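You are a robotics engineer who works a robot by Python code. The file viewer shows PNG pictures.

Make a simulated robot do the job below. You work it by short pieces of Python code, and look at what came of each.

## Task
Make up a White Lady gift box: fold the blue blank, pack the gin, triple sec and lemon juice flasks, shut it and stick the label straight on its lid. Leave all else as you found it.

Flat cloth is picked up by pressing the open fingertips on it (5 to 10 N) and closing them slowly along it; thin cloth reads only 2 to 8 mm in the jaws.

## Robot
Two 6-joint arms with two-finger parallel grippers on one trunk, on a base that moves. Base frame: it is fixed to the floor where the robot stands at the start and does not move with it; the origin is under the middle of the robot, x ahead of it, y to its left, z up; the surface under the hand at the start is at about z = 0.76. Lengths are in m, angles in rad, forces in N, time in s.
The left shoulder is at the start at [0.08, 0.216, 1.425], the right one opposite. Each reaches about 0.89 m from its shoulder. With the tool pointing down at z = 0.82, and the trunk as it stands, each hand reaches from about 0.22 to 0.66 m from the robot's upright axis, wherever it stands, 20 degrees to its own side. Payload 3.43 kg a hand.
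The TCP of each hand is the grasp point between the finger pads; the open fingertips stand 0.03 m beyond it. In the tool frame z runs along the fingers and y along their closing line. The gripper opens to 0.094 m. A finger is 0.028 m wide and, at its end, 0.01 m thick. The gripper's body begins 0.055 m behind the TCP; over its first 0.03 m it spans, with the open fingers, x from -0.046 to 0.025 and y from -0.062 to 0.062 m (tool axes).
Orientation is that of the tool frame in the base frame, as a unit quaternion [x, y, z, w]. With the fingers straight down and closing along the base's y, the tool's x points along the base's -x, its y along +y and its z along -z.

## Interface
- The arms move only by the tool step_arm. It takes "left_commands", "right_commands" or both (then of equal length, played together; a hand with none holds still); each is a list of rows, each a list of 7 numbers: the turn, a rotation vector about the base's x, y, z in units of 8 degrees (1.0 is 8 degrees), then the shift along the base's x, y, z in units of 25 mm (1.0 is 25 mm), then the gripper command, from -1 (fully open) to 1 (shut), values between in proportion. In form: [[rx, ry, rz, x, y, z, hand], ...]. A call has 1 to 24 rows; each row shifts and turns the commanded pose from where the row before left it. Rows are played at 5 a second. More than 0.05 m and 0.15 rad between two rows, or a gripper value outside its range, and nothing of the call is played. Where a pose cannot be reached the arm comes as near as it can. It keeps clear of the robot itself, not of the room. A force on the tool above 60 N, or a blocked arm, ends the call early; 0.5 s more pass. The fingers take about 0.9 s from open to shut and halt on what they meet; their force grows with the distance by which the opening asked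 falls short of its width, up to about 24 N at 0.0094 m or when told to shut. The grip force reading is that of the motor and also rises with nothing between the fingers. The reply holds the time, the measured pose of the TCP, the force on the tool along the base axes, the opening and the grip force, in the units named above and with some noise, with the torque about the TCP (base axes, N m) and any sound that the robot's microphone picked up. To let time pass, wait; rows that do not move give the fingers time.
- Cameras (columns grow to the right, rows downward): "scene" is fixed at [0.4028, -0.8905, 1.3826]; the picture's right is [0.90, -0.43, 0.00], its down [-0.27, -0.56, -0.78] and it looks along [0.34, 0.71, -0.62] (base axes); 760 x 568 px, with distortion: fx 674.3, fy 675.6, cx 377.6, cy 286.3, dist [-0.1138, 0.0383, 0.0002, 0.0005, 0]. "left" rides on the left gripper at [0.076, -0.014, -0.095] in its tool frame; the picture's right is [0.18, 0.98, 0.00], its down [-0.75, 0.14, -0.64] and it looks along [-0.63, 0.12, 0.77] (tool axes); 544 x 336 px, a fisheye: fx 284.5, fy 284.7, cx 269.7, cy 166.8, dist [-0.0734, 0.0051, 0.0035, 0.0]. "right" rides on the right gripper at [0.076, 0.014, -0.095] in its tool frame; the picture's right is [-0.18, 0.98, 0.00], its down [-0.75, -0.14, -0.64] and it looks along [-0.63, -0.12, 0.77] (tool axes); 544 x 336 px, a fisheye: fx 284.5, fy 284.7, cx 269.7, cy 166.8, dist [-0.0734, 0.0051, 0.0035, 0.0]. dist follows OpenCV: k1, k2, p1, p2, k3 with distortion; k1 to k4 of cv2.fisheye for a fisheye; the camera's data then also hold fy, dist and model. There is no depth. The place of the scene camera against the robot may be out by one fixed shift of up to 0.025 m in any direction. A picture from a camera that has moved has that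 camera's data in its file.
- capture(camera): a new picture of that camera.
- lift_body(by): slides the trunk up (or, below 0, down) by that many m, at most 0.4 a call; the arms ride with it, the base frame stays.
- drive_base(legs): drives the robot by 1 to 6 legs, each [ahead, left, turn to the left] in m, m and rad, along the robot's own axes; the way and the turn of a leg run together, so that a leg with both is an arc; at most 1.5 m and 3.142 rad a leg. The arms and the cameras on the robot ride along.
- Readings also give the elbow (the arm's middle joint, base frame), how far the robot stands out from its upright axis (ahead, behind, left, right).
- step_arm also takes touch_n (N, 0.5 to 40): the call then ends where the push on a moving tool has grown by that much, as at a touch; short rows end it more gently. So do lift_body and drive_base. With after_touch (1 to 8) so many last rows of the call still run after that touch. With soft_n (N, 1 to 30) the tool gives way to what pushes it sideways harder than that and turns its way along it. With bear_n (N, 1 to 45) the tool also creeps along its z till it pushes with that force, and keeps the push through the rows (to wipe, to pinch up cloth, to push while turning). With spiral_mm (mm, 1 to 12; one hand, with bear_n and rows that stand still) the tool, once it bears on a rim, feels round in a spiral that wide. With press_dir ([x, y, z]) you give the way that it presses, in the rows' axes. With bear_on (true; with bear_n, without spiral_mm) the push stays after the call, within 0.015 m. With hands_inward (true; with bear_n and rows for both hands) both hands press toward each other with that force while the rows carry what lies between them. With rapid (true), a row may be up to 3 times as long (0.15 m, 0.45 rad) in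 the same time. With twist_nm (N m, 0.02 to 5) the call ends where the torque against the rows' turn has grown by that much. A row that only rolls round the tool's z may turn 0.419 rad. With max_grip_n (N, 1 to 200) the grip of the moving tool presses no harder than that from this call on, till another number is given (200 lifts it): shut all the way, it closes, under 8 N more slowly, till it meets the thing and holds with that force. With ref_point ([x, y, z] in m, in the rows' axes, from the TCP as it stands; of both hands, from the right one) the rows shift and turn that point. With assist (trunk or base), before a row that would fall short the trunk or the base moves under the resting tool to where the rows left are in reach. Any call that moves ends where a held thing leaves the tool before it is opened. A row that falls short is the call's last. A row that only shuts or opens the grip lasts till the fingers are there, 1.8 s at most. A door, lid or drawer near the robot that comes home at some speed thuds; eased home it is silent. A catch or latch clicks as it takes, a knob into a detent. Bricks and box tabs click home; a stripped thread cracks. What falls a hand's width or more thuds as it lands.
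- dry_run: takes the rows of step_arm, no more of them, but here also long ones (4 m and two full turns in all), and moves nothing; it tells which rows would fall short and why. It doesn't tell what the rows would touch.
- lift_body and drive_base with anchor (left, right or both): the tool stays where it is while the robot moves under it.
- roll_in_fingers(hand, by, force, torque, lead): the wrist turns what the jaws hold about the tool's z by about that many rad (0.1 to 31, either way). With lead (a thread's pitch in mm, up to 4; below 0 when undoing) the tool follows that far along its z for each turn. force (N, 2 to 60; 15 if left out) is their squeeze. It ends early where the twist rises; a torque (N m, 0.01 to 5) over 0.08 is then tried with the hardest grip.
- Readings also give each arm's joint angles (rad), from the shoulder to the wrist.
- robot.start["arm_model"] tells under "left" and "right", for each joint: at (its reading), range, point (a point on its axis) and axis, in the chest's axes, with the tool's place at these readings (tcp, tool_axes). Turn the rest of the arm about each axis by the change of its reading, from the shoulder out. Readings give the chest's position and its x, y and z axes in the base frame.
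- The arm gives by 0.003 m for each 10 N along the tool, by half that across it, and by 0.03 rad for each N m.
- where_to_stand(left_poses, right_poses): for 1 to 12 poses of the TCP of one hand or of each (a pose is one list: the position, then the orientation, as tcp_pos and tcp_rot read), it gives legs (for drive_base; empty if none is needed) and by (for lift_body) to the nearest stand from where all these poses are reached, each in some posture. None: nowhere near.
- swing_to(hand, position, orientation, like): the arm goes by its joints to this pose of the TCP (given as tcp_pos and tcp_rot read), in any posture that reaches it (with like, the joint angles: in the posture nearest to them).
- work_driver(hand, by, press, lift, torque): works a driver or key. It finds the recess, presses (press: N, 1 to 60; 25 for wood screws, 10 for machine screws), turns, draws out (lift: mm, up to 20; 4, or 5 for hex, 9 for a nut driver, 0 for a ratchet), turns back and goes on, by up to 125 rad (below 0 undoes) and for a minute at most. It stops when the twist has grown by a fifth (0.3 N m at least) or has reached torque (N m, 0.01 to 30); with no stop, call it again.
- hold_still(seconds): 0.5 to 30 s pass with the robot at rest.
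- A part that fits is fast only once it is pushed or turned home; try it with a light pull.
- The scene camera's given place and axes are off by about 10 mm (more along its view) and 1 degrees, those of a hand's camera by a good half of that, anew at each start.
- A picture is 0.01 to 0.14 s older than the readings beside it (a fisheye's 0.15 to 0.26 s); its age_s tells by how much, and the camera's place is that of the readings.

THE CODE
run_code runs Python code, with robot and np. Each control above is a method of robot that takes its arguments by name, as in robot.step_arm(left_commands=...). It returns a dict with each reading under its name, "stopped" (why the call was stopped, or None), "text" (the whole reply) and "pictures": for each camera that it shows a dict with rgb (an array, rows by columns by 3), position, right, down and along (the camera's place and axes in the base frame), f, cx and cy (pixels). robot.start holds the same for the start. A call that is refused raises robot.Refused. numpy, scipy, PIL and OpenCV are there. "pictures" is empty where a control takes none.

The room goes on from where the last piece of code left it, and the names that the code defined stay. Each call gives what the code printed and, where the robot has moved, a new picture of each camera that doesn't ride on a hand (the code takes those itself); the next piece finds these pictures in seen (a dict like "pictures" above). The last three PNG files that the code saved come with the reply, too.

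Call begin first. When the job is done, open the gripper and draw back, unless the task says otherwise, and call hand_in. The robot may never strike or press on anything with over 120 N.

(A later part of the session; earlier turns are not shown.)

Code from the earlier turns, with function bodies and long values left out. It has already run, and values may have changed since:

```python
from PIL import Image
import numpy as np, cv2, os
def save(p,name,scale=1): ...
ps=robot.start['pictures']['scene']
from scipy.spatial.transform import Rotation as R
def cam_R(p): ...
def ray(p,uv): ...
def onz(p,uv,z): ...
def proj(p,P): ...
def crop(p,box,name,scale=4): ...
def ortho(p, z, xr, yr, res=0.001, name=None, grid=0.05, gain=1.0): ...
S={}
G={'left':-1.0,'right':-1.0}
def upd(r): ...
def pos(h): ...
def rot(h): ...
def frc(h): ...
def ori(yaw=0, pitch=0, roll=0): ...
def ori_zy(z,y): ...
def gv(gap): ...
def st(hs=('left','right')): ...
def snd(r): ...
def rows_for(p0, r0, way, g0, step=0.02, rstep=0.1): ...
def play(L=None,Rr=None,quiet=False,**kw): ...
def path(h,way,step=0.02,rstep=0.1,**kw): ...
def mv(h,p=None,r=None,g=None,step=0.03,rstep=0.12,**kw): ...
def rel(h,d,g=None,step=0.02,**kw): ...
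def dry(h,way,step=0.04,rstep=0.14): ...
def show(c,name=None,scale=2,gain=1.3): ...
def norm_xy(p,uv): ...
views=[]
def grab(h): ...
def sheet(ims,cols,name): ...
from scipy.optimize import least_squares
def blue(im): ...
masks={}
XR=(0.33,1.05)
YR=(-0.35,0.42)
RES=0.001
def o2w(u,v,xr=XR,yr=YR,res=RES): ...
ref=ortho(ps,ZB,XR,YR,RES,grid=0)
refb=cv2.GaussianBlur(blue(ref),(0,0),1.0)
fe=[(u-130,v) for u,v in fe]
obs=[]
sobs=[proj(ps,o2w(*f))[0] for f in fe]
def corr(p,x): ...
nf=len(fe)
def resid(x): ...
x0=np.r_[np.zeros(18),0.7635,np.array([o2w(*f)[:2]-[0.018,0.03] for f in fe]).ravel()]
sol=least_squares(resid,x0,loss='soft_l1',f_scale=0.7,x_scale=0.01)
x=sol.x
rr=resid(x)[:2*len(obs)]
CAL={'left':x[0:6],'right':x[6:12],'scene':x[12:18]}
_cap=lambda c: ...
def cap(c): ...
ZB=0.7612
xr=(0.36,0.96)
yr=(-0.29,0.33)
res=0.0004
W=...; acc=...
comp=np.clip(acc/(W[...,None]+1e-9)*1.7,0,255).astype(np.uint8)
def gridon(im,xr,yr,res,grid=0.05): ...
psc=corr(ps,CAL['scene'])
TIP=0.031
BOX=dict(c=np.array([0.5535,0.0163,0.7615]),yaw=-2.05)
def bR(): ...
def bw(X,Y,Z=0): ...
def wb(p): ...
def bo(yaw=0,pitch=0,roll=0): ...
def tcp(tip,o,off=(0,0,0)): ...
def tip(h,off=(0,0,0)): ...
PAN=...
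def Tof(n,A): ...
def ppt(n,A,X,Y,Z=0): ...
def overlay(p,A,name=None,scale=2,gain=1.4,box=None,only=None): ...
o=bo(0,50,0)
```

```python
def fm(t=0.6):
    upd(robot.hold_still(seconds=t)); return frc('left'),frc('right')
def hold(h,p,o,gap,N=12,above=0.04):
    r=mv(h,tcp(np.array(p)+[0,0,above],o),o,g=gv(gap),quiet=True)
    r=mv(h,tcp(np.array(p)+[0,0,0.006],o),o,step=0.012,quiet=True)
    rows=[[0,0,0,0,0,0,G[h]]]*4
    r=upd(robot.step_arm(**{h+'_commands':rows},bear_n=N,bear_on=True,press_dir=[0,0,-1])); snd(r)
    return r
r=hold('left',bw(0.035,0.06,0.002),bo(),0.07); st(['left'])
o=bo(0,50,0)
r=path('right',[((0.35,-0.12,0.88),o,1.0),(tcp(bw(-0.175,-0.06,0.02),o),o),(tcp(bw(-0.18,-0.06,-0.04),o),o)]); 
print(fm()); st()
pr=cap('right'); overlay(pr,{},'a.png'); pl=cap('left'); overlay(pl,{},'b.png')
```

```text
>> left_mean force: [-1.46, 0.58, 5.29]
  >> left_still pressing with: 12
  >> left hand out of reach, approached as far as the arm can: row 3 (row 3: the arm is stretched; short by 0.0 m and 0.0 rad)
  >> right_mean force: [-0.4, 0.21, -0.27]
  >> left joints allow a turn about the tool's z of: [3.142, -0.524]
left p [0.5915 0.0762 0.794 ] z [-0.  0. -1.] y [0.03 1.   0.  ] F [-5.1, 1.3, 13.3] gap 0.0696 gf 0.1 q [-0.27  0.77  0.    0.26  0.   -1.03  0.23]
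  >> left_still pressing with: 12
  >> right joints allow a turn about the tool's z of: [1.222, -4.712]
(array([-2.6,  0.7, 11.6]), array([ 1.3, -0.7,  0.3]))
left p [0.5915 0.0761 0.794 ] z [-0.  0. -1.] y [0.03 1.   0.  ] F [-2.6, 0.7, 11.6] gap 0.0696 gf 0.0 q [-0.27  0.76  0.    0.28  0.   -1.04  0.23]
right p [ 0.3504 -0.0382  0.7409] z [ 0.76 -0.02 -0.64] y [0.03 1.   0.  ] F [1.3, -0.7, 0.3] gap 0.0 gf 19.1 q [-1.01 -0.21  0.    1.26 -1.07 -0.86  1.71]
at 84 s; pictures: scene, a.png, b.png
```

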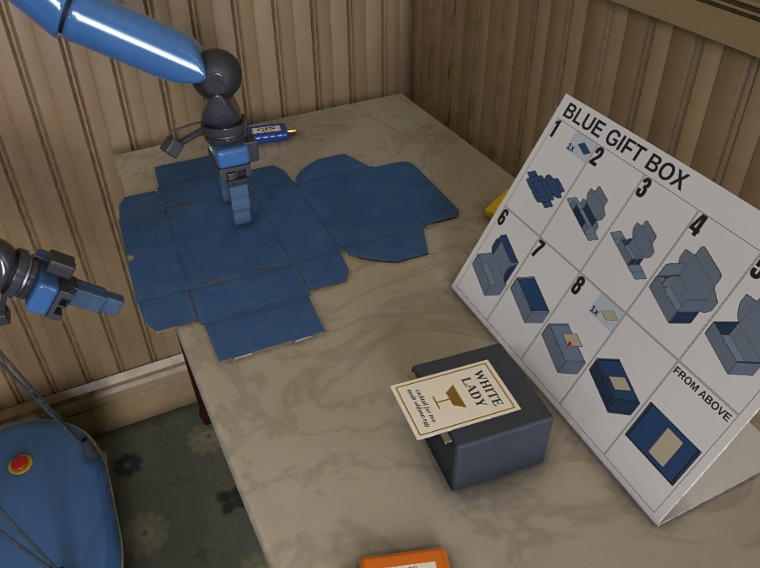

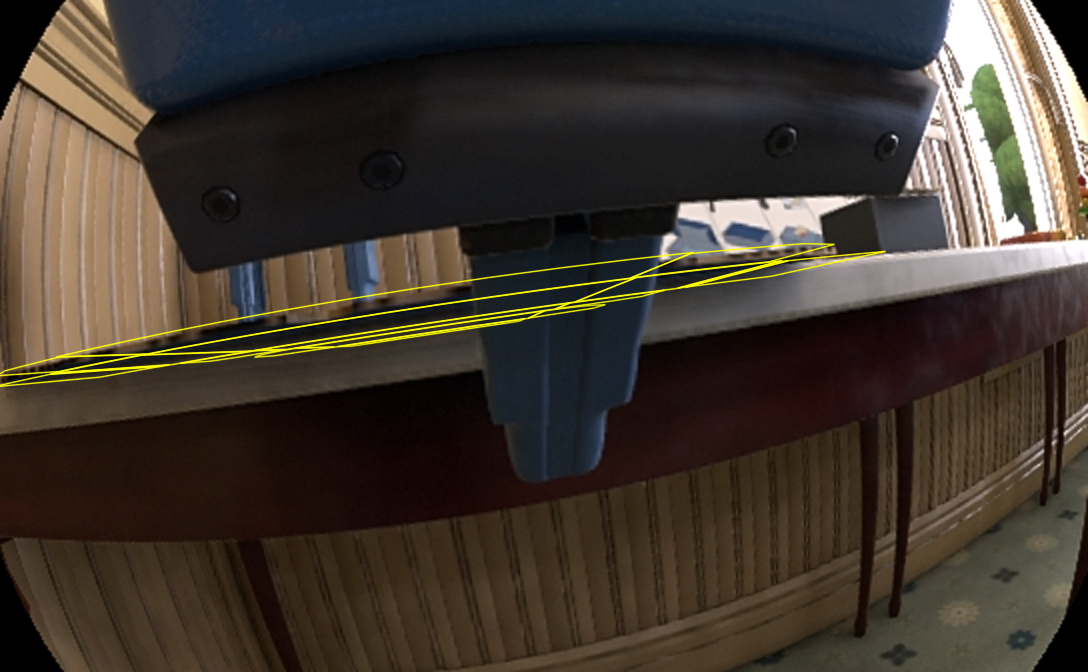

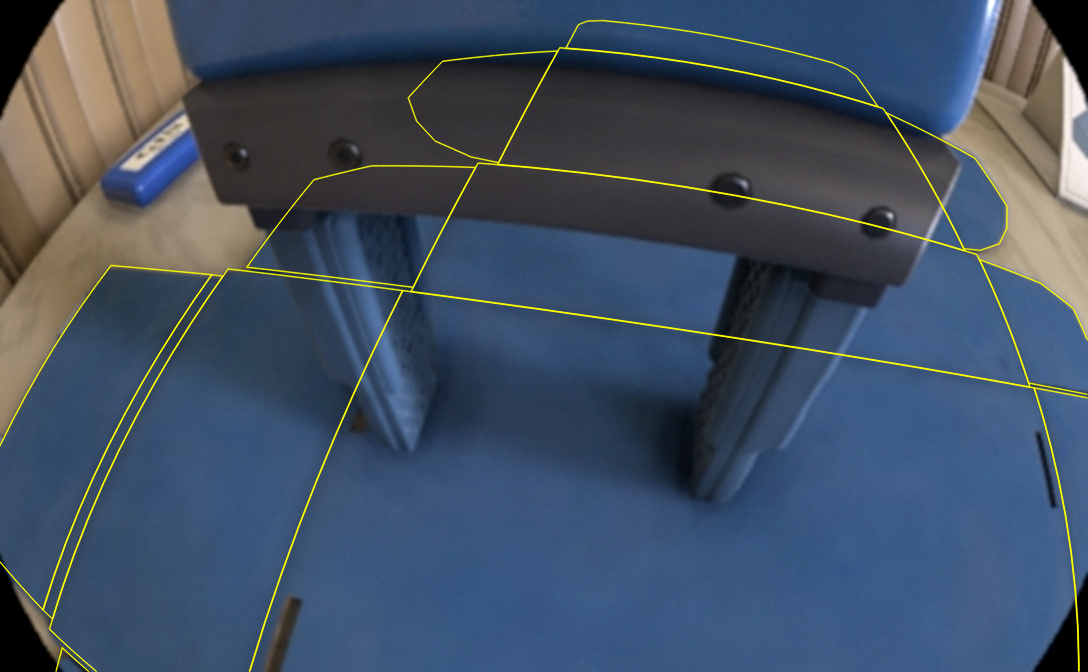

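```python
def fmean(h,t=1.0):
    r=robot.hold_still(seconds=t); upd(r); return frc(h)
o=bo(0,50,0); UC=(-0.014,0,0)
def go(X,Z,Y=-0.06,**kw):
    r=path('right',[(tcp(bw(X,Y,Z),o,UC),o)],step=0.008,quiet=True,**kw)
    f=fmean('right'); print(np.round(wb(tip('right',UC)),4),f,S['right_ft_torque'],frc('left'),r['stopped'])
go(-0.137,-0.029)
go(-0.137,-0.012); go(-0.137,0.0); go(-0.132,0.02); go(-0.12,0.04); go(-0.10,0.052); go(-0.08,0.055)
p=cap('scene'); overlay(p,{'F':90},'a.png',4,box=(80,130,380,380))
pr=cap('right'); overlay(pr,{'F':90},'b.png',only=['F','FL','FR'])
```

```text
[-0.1382 -0.0597 -0.0297] [-0.1 -0.1  0.6] [0.0, 0.02, 0.02] [-3.1  1.3 11.3] None
[-0.1378 -0.0584 -0.0123] [-0.3 -1.2 -0.7] [0.01, 0.01, -0.01] [-2.8  1.6 11.7] None
[-0.1365 -0.061   0.0016] [-1.2  0.5 -2. ] [-0.05, 0.03, 0.0] [-1.9  0.5 13. ] None
[-0.1328 -0.062   0.0196] [-1.3 -0.3 -3. ] [-0.02, 0.08, -0.02] [-1.9  1.  14.1] None
[-0.1196 -0.0574  0.038 ] [-2.5 -1.2 -3.3] [0.0, 0.09, -0.04] [-1.4  0.1 14. ] None
[-0.1006 -0.059   0.0529] [-3.   0.1 -1.7] [0.02, 0.11, 0.03] [ 2.5 -3.8 11.5] None
[-0.0799 -0.0612  0.0568] [-3.7  0.1  0.2] [0.0, 0.05, -0.04] [ 3.9 -2.2  9.9] None
at 98 s; pictures: scene, a.png, b.png
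```

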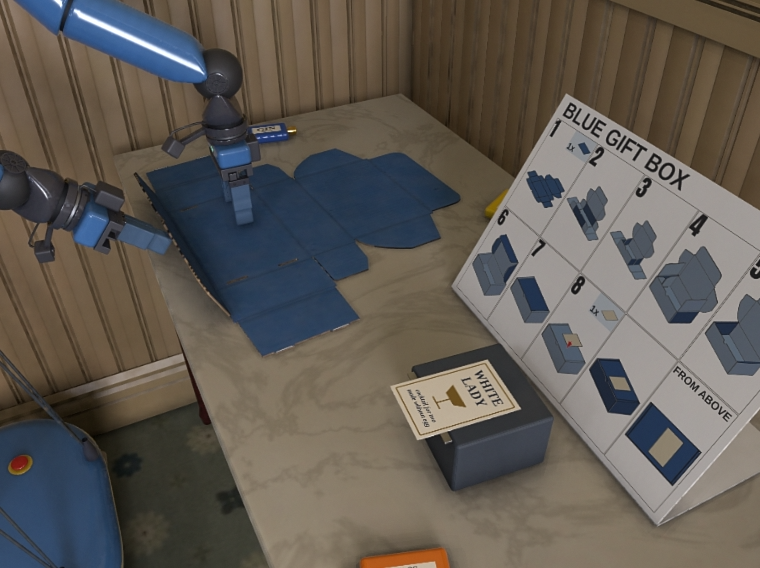

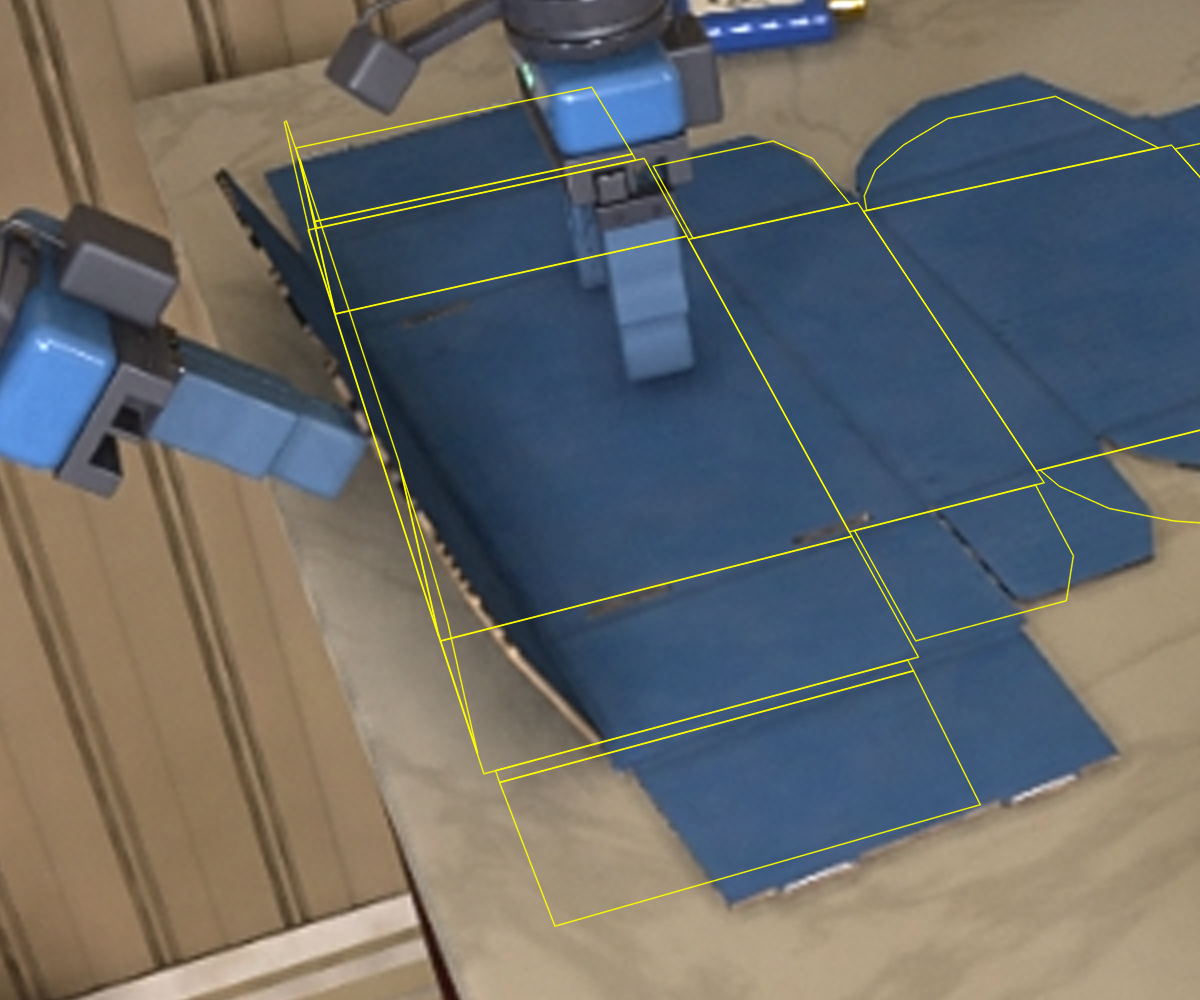

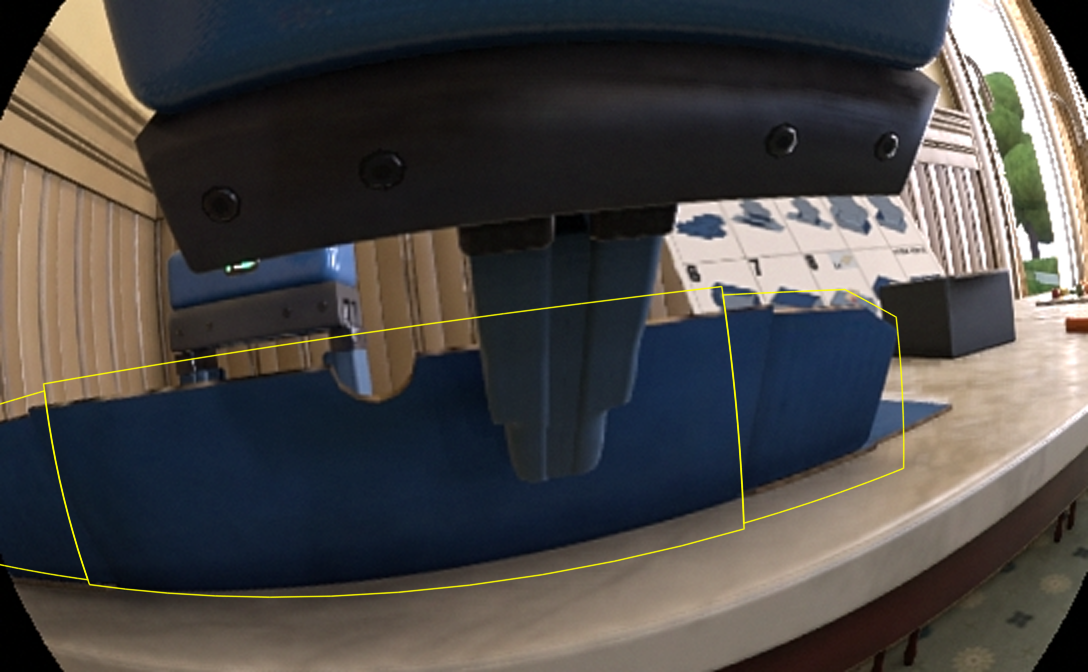

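```python
from matplotlib.path import Path as MP
```

```text
Traceback (most recent call last):
  File "code14", line 2, in <module>
    from matplotlib.path import Path as MP
ModuleNotFoundError: No module named 'matplotlib'
at 98 s; pictures: none, as the robot has not moved
```

```python
from scipy.ndimage import map_coordinates
def inpoly(poly,q):
    poly=np.array(poly); ins=np.zeros(len(q),bool)
    for i in range(len(poly)):
        a,b=poly[i],poly[(i+1)%len(poly)]
        if a[1]==b[1]: continue
        ins^=((a[1]>q[:,1])!=(b[1]>q[:,1]))&(q[:,0]<(b[0]-a[0])*(q[:,1]-a[1])/(b[1]-a[1])+a[0])
    return ins
def hit(o,d,A):
    best=np.full(len(d),np.inf)
    for n in PAN:
        Rr,t=Tof(n,A); ol=Rr.inv().apply(o-t); dl=Rr.inv().apply(d)
        s=-ol[2]/np.where(abs(dl[:,2])<1e-9,1e-9,dl[:,2]); q=ol[:2]+dl[:,:2]*s[:,None]
        ok=(s>0)&inpoly(PAN[n][3],q); best=np.where(ok,np.minimum(best,s),best)
    return best
ES={}
for n in PAN:
    poly=np.array(PAN[n][3]); pts=[];tg=[]
    for i in range(len(poly)):
        a,b=poly[i],poly[(i+1)%len(poly)]; L=np.linalg.norm(b-a); k=max(1,int(L/0.007))
        for s in (np.arange(k)+0.5)/k: pts.append(np.r_[a+(b-a)*s,0]); tg.append(np.r_[(b-a)/L,0])
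    ES[n]=(np.array(pts),np.array(tg))
def handmask(p,P):
    # true where ray to P passes through a hand (boxes in tool frame)
    o=np.array(p['position']); out=np.zeros(len(P),bool)
    for h,(hp,hr,gap) in p.get('hands',{}).items():
        ol=hr.inv().apply(o-hp); dl=hr.inv().apply(P-o)
        bxs=[((-.017,gap/2-.003,-.06),(.017,gap/2+.02,.034)),((-.017,-gap/2-.02,-.06),(.017,-gap/2+.003,.034)),((-.048,-.065,-.13),(.028,.065,-.053)),((-.055,-.055,-.26),(.05,.055,-.13))]
        if p.get('cam')!=h: bxs.append(((.04,-.04,-.14),(.11,.04,-.08)))
        for lo,hi in bxs:
            t1=(np.array(lo)-ol)/(dl+1e-12); t2=(np.array(hi)-ol)/(dl+1e-12)
            tn=np.minimum(t1,t2).max(1); tf=np.maximum(t1,t2).min(1)
            out|=(tn<tf)&(tf>0)&(tn<1.5)
    return out
def cap(c):
    p=corr(_cap(c),CAL[c]); p['cam']=c
    p['hands']={h:(pos(h),rot(h),S[h+'_finger_gap']) for h in('left','right')}
    return p
A={}
def fit(pics,keys,rads=(14,8,5,3,3),verbose=True,prior=1.0):
    def get(): return np.array([BOX['c'][0]*1000 if k=='x' else BOX['c'][1]*1000 if k=='y' else BOX['c'][2]*1000 if k=='z' else BOX['yaw'] if k=='yaw' else A.get(k,0) for k in keys],float)
    def put(v):
        for k,a in zip(keys,v):
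            if k in 'xyz' and len(k)==1: BOX['c']['xyz'.index(k)]=a/1000
            elif k=='yaw': BOX['yaw']=a
            else: A[k]=a
    v0=get()
    for rad in rads:
        M=[]
        for p in pics:
            b=cv2.GaussianBlur(blue(p['rgb']),(0,0),0.7); Hh,Ww=b.shape; o=np.array(p['position'])
            for n in PAN:
                Rr,t=Tof(n,A); pl_,tg=ES[n]; P=Rr.apply(pl_)+t
                uv=proj(p,P); tv=proj(p,P+Rr.apply(tg)*0.001)-uv; tv/=np.linalg.norm(tv,axis=1)[:,None]+1e-9; nv=np.c_[tv[:,1],-tv[:,0]]
                ok=(uv[:,0]>5)&(uv[:,0]<Ww-5)&(uv[:,1]>5)&(uv[:,1]<Hh-5)&(((P-o)@np.array(p['along']))>0.01)
                if p['model']=='fisheye': ok&=np.hypot(uv[:,0]-270,uv[:,1]-167)<268
                if not ok.any(): continue
                uv[~ok]=(Ww/2,Hh/2)
                h1=np.isfinite(hit(o,ray(p,uv+nv*0.7),A))|np.isfinite(hit(o,ray(p,uv+nv*4),A)); h2=np.isfinite(hit(o,ray(p,uv-nv*0.7),A))|np.isfinite(hit(o,ray(p,uv-nv*4),A))
                ok&=(h1!=h2)&~handmask(p,P); nv[h1]*=-1
                ss=np.arange(-rad-2,rad+2.01,0.5)
                for i in np.where(ok)[0]:
                    q=uv[i]+ss[:,None]*nv[i]; pr_=map_coordinates(b,[q[:,1],q[:,0]],order=1,mode='nearest')
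                    sc=pr_[:-8]-pr_[8:]; good=(pr_[:-8]>0.12)&(pr_[8:]<0.05)
                    sc=np.where(good,sc,0); k=np.argmax(sc*(1-0.3*abs(ss[4:-4])/rad))
                    if sc[k]<0.15: continue
                    mid=(pr_[k]+pr_[k+8])/2; seg=pr_[k:k+9]; j=np.argmax(seg<mid); s0=ss[k+j-1]+0.5*(seg[j-1]-mid)/(seg[j-1]-seg[j])
                    M.append((id(p),n,pl_[i],uv[i]+s0*nv[i],nv[i]))
        grp={}
        for m in M: grp.setdefault((m[0],m[1]),[]).append(m)
        pd={id(p):p for p in pics}
        gs=[(pd[k[0]],k[1],np.array([m[2] for m in g]),np.array([m[3] for m in g]),np.array([m[4] for m in g])) for k,g in grp.items()]
        def f(v):
            put(v); out=[(v-v0)*0.03*prior]
            for p,n,pl_,uv,nv in gs:
                Rr,t=Tof(n,A); out.append(((proj(p,Rr.apply(pl_)+t)-uv)*nv).sum(1))
            return np.concatenate(out)
        s=least_squares(f,get(),loss='cauchy',f_scale=max(1,rad/3),diff_step=1e-5,max_nfev=15); put(s.x)
    if verbose:
        cnt={}
        for m in M: cnt[m[1]]=cnt.get(m[1],0)+1
        print('fit',{k:round(float(a),1) for k,a in zip(keys,get())},'med',round(float(np.median(abs(s.fun[len(keys):]))),2),cnt)
BOX['c'][:2]=(0.567,0.009); BOX['yaw']=7; A['F']=70
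p=cap('scene'); pr=cap('right')
fit([p,pr],['x','y','yaw','F'])
overlay(p,A,'a.png',3,box=(80,100,500,400))
r=rel('right',(-0.05,0,0),step=0.008); upd(robot.hold_still(seconds=1))
p=cap('scene'); pr=cap('right'); A['F']=45
fit([p,pr],['x','y','yaw','F'],rads=(25,14,8,5,3))
overlay(p,A,'b.png',3,box=(80,100,500,400)); overlay(pr,A,'c.png');
```

```text
fit {'x': 569.6, 'y': 9.1, 'yaw': 5.4, 'F': 66.7} med 0.37 {'F': 72, 'B': 1, 'lid': 3, 'T': 43, 'FL': 5, 'BL': 8, 'IL': 9, 'DL': 27, 'FR': 33, 'BR': 16, 'OR': 15, 'SR': 3, 'IR': 55, 'DR': 27, 'base': 34, 'OL': 4}
  >> left_still pressing with: 12
  >> right joints allow a turn about the tool's z of: [1.571, -4.189]
fit {'x': 570.6, 'y': 9.8, 'yaw': 5.3, 'F': 37.5} med 0.37 {'F': 75, 'B': 1, 'lid': 7, 'T': 65, 'FL': 21, 'BL': 8, 'SL': 1, 'IL': 13, 'DL': 34, 'FR': 29, 'BR': 16, 'OR': 15, 'SR': 3, 'IR': 53, 'DR': 27, 'base': 34, 'OL': 11}
at 101 s; pictures: scene, a.png, b.png, c.png
```

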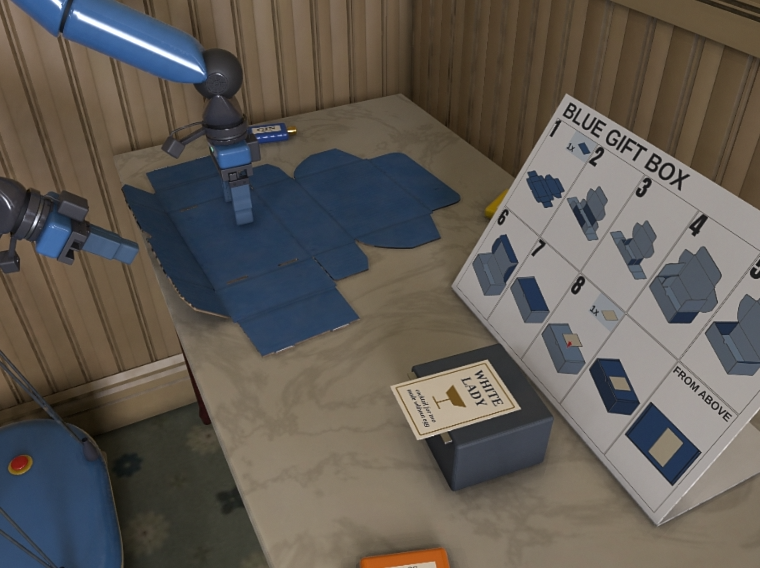

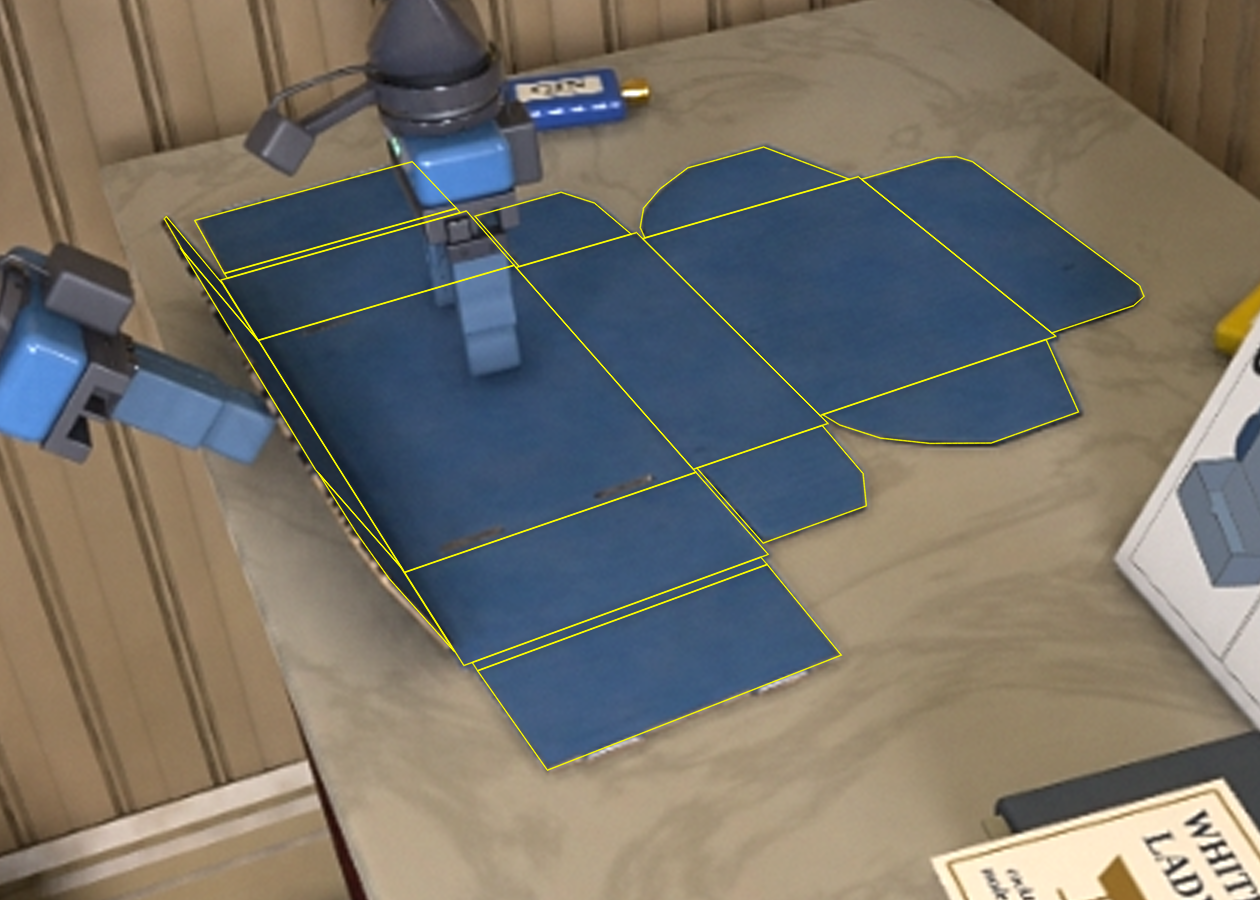

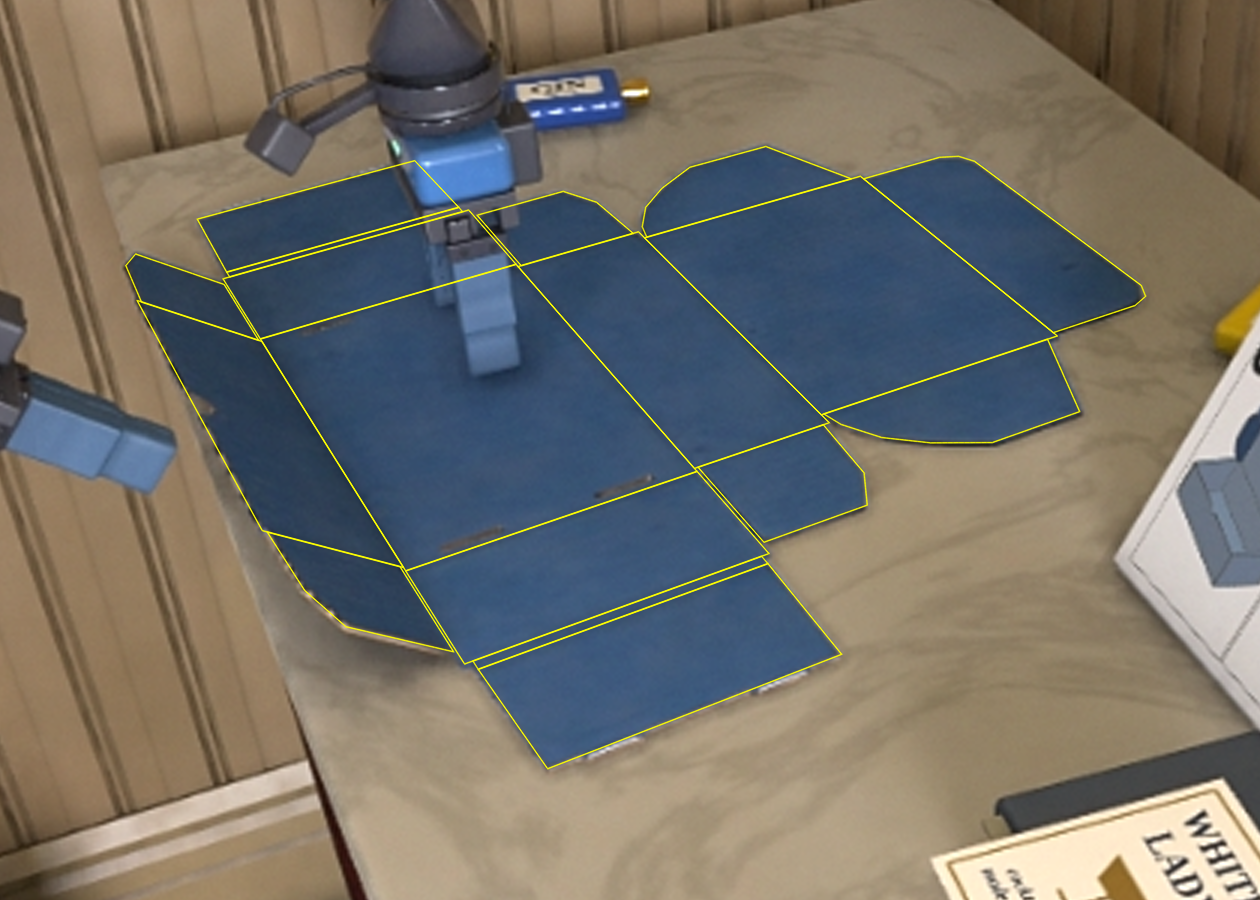

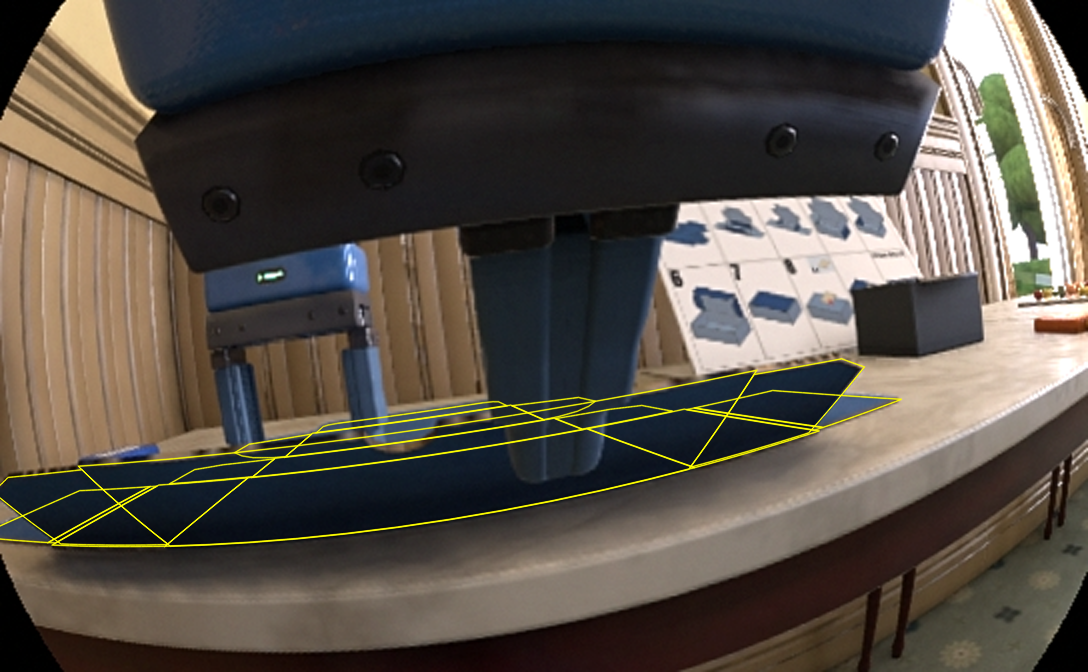

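```python
AM=robot.start['arm_model']
JI=[0,1,3,4,5,6]
def rodr(a,t):
    K=np.array([[0,-a[2],a[1]],[a[2],0,-a[0]],[-a[1],a[0],0]]); return np.eye(3)+np.sin(t)*K+(1-np.cos(t))*K@K
AMn={h:dict(at=np.array(AM[h]['at'])[JI],rng=np.array(AM[h]['range'])[JI],pt=np.array(AM[h]['point'])[JI],ax=np.array([np.array(AM[h]['axis'][i])/np.linalg.norm(AM[h]['axis'][i]) for i in JI]),tcp=np.array(AM[h]['tcp']),M=R.from_matrix(np.array(AM[h]['tool_axes']).T).as_matrix()) for h in AM}
def fk(h,q):
    m=AMn[h]; Rm=np.eye(3); t=np.zeros(3); P=[];Ax=[]
    for i in range(6):
        P.append(Rm@m['pt'][i]+t); Ax.append(Rm@m['ax'][i])
        Ri=rodr(m['ax'][i],q[i]-m['at'][i]); t=t+Rm@(m['pt'][i]-Ri@m['pt'][i]); Rm=Rm@Ri
    return Rm@m['tcp']+t,Rm@m['M'],np.array(P),np.array(Ax)
def ik(h,p,r,q0=None,chest=None):
    ch=np.array(S['chest position']) if chest is None else np.array(chest); CA=np.array(S['chest axes']).T
    q=np.array(S[h+'_joint angles'])[JI] if q0 is None else np.array(q0); q=q.copy()
    pt=CA.T@(np.array(p)-ch); Mt=CA.T@r.as_matrix(); rg=AMn[h]['rng']
    for it in range(80):
        t,M,P,Ax=fk(h,q); e=np.r_[pt-t,0.3*R.from_matrix(Mt@M.T).as_rotvec()]
        if np.linalg.norm(e)<2e-4: break
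        J=np.r_[np.cross(Ax,t-P).T,0.3*Ax.T]
        dq=J.T@np.linalg.solve(J@J.T+1e-4*np.eye(6),e); dq*=min(1,0.3/np.max(abs(dq)))
        q=np.clip(q+dq,rg[:,0]+[.03,.03,.2,.03,.03,.03],rg[:,1]-0.03)
    return q,np.linalg.norm(e),P@CA.T+ch
def chk(h,way,chest=None,q0=None,verbose=True):
    q=q0; worst=0; prev=None
    for w in way:
        if prev is not None:
            dv=(w[1]*prev[1].inv()).as_rotvec()
            for s in (0.25,0.5,0.75):
                q,e,P=ik(h,np.array(prev[0])*(1-s)+np.array(w[0])*s,R.from_rotvec(dv*s)*prev[1],q,chest); worst=max(worst,e)
        q,e,P=ik(h,w[0],w[1],q,chest); worst=max(worst,e); prev=w
        if verbose: print(np.round(w[0],3),'q',np.round(q,2),'err %.3f'%e,'elbow',np.round(P[2],2),'wrist',np.round(P[4],2))
    return worst
print(onz(psc,[(207,423)],0.0), onz(psc,[(122,520),(70,422)],0.25))
r=rel('left',(0,0,0.10)); r=mv('left',(0.50,0.18,0.93),ori(30,10,0),g=-1)
p=cap('scene'); fit([p],['x','y','yaw','F'],rads=(5,3))
def wallF(a,Y=0.03,d=0.035):
    o=bo(90,90-a,0); return tcp(ppt('F',{'F':a},-0.077-d,Y),o),o
for ch in [(0,0,1.425),(0,0,1.30),(0.08,0,1.36),(0.10,0,1.32)]:
    print(ch); chk('left',[wallF(a) for a in (40,65,90,110,130)],ch)
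```

```text
[[0.47597574 0.33535216 0.        ]] [[ 0.25426693 -0.0551064   0.25      ]
 [ 0.18845089  0.23730716  0.25      ]]
  >> left joints allow a turn about the tool's z of: [3.142, -2.793]
  >> left joints allow a turn about the tool's z of: [3.491, -2.269]
fit {'x': 570.1, 'y': 9.4, 'yaw': 5.3, 'F': 39.1} med 0.14 {'F': 31, 'B': 1, 'lid': 3, 'T': 43, 'FL': 17, 'BL': 17, 'OL': 3, 'SL': 2, 'IL': 39, 'DL': 27, 'FR': 17, 'BR': 16, 'OR': 5, 'SR': 2, 'IR': 40, 'DR': 27}
(0, 0, 1.425)
[0.44  0.028 0.804] q [-0.78 -0.12  1.4  -0.89 -0.86  2.9 ] err 0.000 elbow [0.07 0.22 1.06] wrist [0.28 0.01 0.94]
[0.463 0.03  0.821] q [-0.58  0.01  1.5  -0.29 -1.18  2.31] err 0.000 elbow [0.11 0.19 1.06] wrist [0.38 0.02 1.01]
[0.491 0.032 0.828] q [-0.42  0.28  1.24  0.   -1.52  2.08] err 0.000 elbow [0.2  0.16 1.09] wrist [0.49 0.03 1.03]
[0.513 0.034 0.824] q [-0.33  0.64  0.6   0.14 -1.56  1.97] err 0.000 elbow [0.31 0.14 1.16] wrist [0.58 0.04 1.02]
[0.533 0.036 0.812] q [-0.28  1.14  0.23  0.24 -1.37  1.82] err 0.328 elbow [0.41 0.12 1.31] wrist [0.7  0.04 1.21]
(0, 0, 1.3)
[0.44  0.028 0.804] q [-0.78 -0.19  1.87 -0.7  -1.14  2.57] err 0.000 elbow [0.06 0.24 0.94] wrist [0.28 0.01 0.94]
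[0.463 0.03  0.821] q [-0.58  0.02  1.89 -0.27 -1.55  2.2 ] err 0.000 elbow [0.12 0.19 0.94] wrist [0.38 0.02 1.01]
[0.491 0.032 0.828] q [-0.42  0.29  1.62  0.   -1.91  2.08] err 0.000 elbow [0.21 0.16 0.96] wrist [0.49 0.03 1.03]
[0.513 0.034 0.824] q [-0.33  0.52  1.2   0.16 -1.98  2.05] err 0.022 elbow [0.28 0.15 1.  ] wrist [0.58 0.04 1.02]
[0.533 0.036 0.812] q [-0.28  1.03  0.23  0.24 -1.78  1.91] err 0.063 elbow [0.4  0.12 1.14] wrist [0.68 0.04 1.01]
(0.08, 0, 1.36)
[0.44  0.028 0.804] q [-1.02 -0.31  1.78 -0.85 -1.16  2.91] err 0.000 elbow [0.12 0.28 1.  ] wrist [0.28 0.01 0.94]
[0.463 0.03  0.821] q [-0.73 -0.18  1.9  -0.32 -1.42  2.39] err 0.000 elbow [0.14 0.23 1.  ] wrist [0.38 0.02 1.01]
[0.491 0.032 0.828] q [-0.51  0.06  1.72  0.   -1.79  2.17] err 0.000 elbow [0.21 0.19 1.  ] wrist [0.49 0.03 1.03]
[0.513 0.034 0.824] q [-0.39  0.29  1.38  0.17 -1.97  2.1 ] err 0.000 elbow [0.29 0.16 1.02] wrist [0.58 0.04 1.02]
[0.533 0.036 0.812] q [-0.32  0.59  0.75  0.28 -1.98  2.01] err 0.000 elbow [0.38 0.14 1.08] wrist [0.66 0.05 0.97]
(0.1, 0, 1.32)
[0.44  0.028 0.804] q [-1.1  -0.35  1.94 -0.83 -1.29  2.88] err 0.000 elbow [0.14 0.3  0.97] wrist [0.28 0.01 0.94]
[0.463 0.03  0.821] q [-0.78 -0.21  2.05 -0.33 -1.55  2.4 ] err 0.000 elbow [0.15 0.24 0.96] wrist [0.38 0.02 1.01]
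[0.491 0.032 0.828] q [-0.53  0.04  1.88  0.   -1.92  2.2 ] err 0.000 elbow [0.22 0.19 0.96] wrist [0.49 0.03 1.03]
[0.513 0.034 0.824] q [-0.41  0.24  1.57  0.19 -1.98  2.15] err 0.050 elbow [0.29 0.17 0.98] wrist [0.58 0.04 1.02]
[0.533 0.036 0.812] q [-0.33  0.47  1.09  0.33 -1.98  2.1 ] err 0.075 elbow [0.37 0.15 1.01] wrist [0.67 0.05 0.97]
at 104 s; pictures: scene
```

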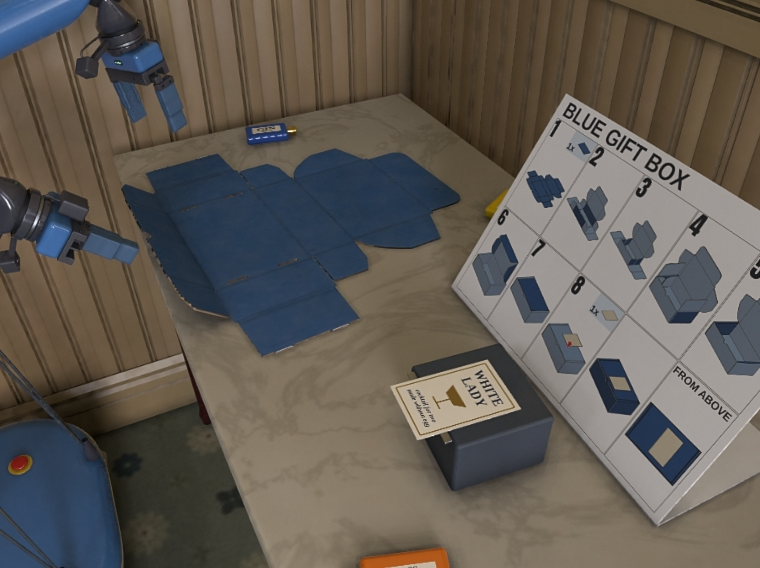

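```python
r=path('right',[((0.33,-0.15,0.88),ori(0,40,0)),((0.33,-0.38,0.90),ori(0,20,0))],step=0.03,quiet=True)
def wallF(a,Y=0.045,d=0.04,oa=None):
    o=bo(90,90-(oa or a),0); return tcp(ppt('F',{'F':a},-0.077-d,Y),o),o
w0=wallF(40,d=0.10,oa=46); w1=wallF(40,d=0.04,oa=46)
chk('left',[((0.44,0.10,0.92),bo(70,25,0)),w0,w1])
r=path('left',[((0.44,0.10,0.92),bo(70,25,0),gv(0.026)),w0],step=0.025); st(['left'])
pl=cap('left'); overlay(pl,A,'a.png')
p=cap('scene'); ortho(p,0.76,(0.3,1.05),(-0.7,0.45),0.001,'b.png',gain=1.4)
```

```text
[0.44 0.1  0.92] q [-0.42 -0.15  1.97 -0.21 -1.44  1.72] err 0.000 elbow [0.06 0.22 1.06] wrist [0.35 0.09 1.11]
[0.392 0.038 0.848] q [-0.84 -0.26  1.73 -0.69 -1.06  2.73] err 0.000 elbow [0.04 0.26 1.07] wrist [0.25 0.02 1.  ]
[0.437 0.042 0.81 ] q [-0.71 -0.15  1.51 -0.7  -0.89  2.69] err 0.000 elbow [0.07 0.23 1.06] wrist [0.3  0.03 0.96]
  >> left joints allow a turn about the tool's z of: [5.585, -0.175]
left p [0.3907 0.0354 0.8502] z [ 0.7   0.06 -0.71] y [-0.71 -0.07 -0.7 ] F [-0.5, 0.8, 0.4] gap 0.0264 gf 0.1 q [-0.85 -0.26  0.    1.73 -0.7  -1.07  2.74]
at 110 s; pictures: scene, a.png, b.png
```

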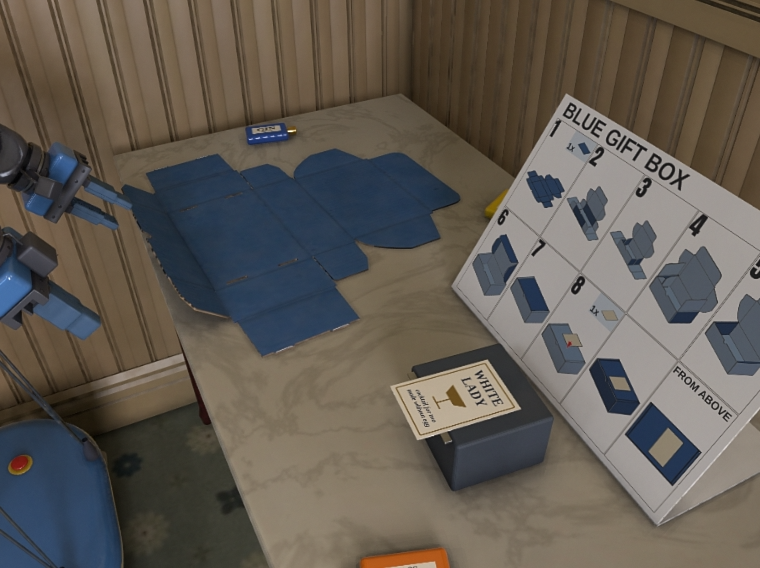

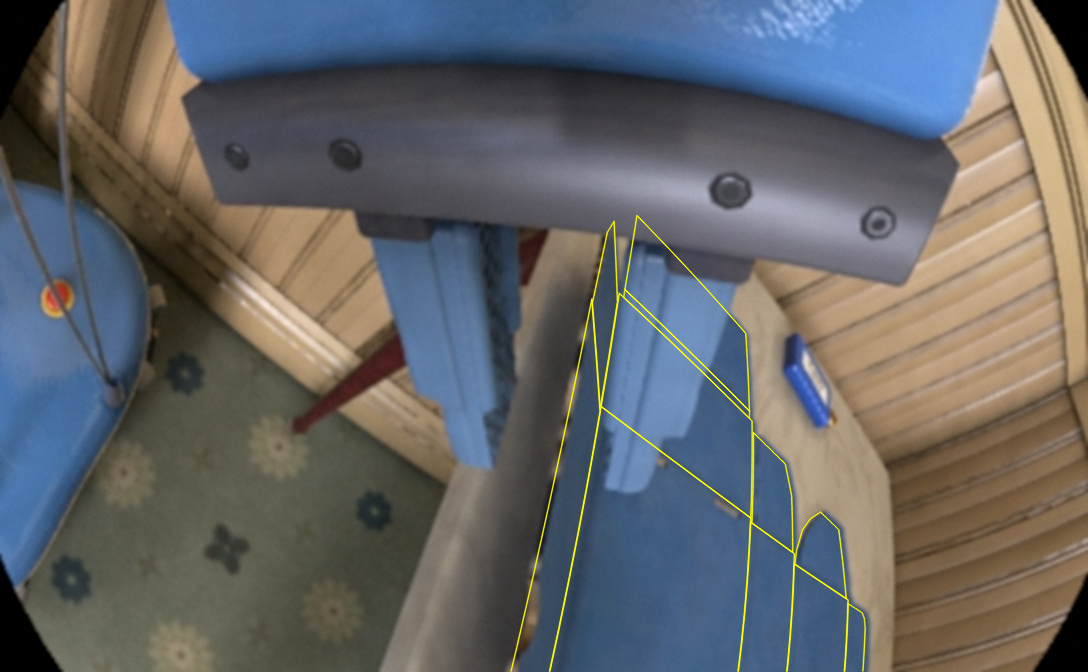

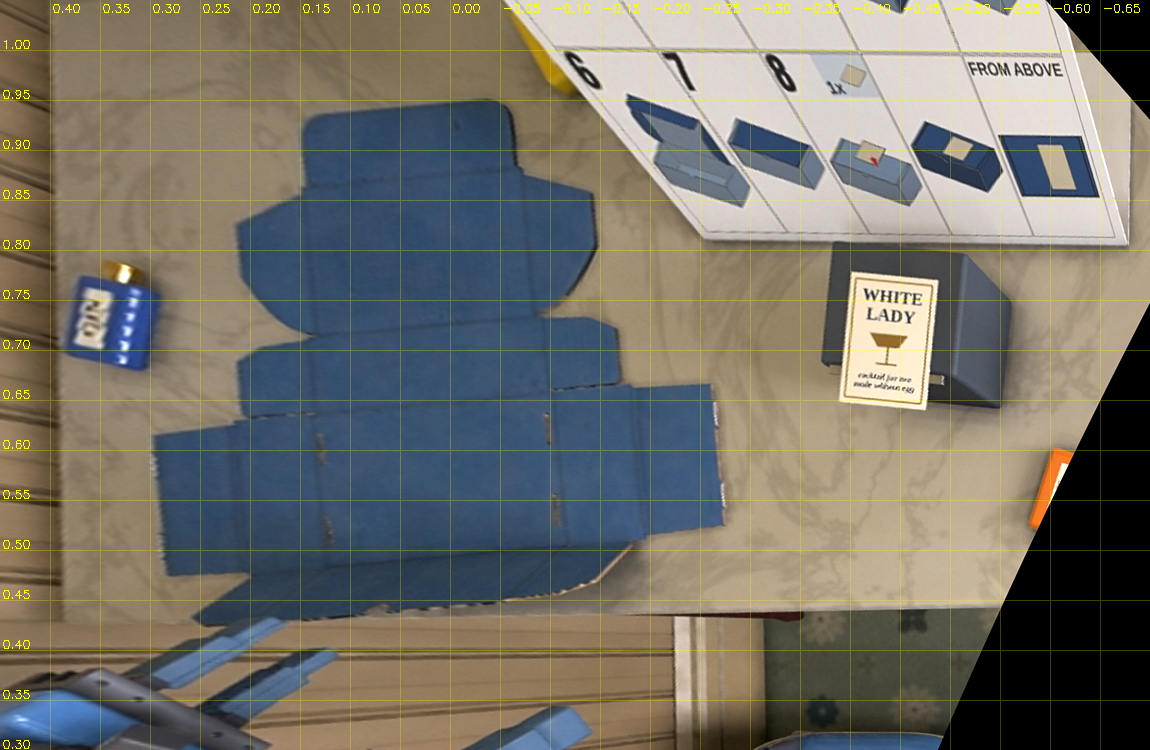

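```python
w1=wallF(42,d=0.04,oa=46)
r=path('left',[w1],step=0.012); st(['left'])
r=mv('left',g=1.0); print(fmean('left')); st(['left'])
def arc(h,pt,ax,deg,n=None,**kw):
    p0,r0=pos(h),rot(h); n=n or max(1,int(abs(deg)/4)); ax=np.array(ax,float); ax/=np.linalg.norm(ax); way=[]
    for i in range(1,n+1):
        Q=R.from_rotvec(ax*np.radians(deg)*i/n); way.append((np.array(pt)+Q.apply(p0-pt),Q*r0))
    return path(h,way,**kw)
for k in range(2):
    r=arc('left',bw(-0.077,0,0.001),bR().apply([0,1,0]),22); print(fmean('left'),S['left_ft_torque']); st(['left'])
A['F']=88
p=cap('scene'); pl=cap('left'); fit([p,pl],['x','y','yaw','F'],rads=(8,5,3))
overlay(p,A,'a.png',3,box=(80,100,500,400)); overlay(pl,A,'b.png');
```

```text
>> left joints allow a turn about the tool's z of: [5.585, -0.349]
left p [0.4379 0.044  0.8112] z [ 0.69  0.07 -0.72] y [-0.72 -0.07 -0.69] F [0.0, 0.4, 0.7] gap 0.0264 gf 0.1 q [-0.71 -0.15  0.    1.5  -0.69 -0.9   2.69]
  >> left_mean force: [0.14, 0.1, -0.12]
  >> right_mean force: [-0.16, 0.2, 0.2]
  >> left joints allow a turn about the tool's z of: [5.585, -0.349]
[ 0.3 -0.1  0.6]
left p [0.4383 0.044  0.811 ] z [ 0.69  0.06 -0.72] y [-0.72 -0.07 -0.69] F [0.3, -0.1, 0.6] gap 0.007 gf 23.9 q [-0.71 -0.15  0.    1.5  -0.7  -0.89  2.69]
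  >> left joints allow a turn about the tool's z of: [5.236, -0.698]
[-0.1  0.4  1. ] [0.04, -0.19, -0.02]
left p [0.4579 0.047  0.8258] z [ 0.38  0.03 -0.93] y [-0.92 -0.08 -0.38] F [-0.1, 0.4, 1.0] gap 0.0071 gf 23.2 q [-0.52 -0.01  0.    1.55 -0.23 -1.22  2.22]
  >> left joints allow a turn about the tool's z of: [5.061, -0.873]
[0.1 0.7 1.4] [-0.02, -0.19, -0.02]
left p [0.4862 0.0497 0.8327] z [ 0.01  0.   -1.  ] y [-1.   -0.09 -0.01] F [0.1, 0.7, 1.4] gap 0.0071 gf 24.0 q [-0.39  0.24  0.    1.31 -0.   -1.54  2.05]
fit {'x': 571.0, 'y': 10.0, 'yaw': 5.1, 'F': 88.0} med 0.12 {'base': 30, 'F': 34, 'B': 2, 'lid': 3, 'T': 43, 'BL': 22, 'OL': 3, 'SL': 1, 'IL': 13, 'DL': 39, 'FR': 9, 'BR': 16, 'OR': 12, 'SR': 2, 'IR': 40, 'DR': 27}
at 118 s; pictures: scene, a.png, b.png
```

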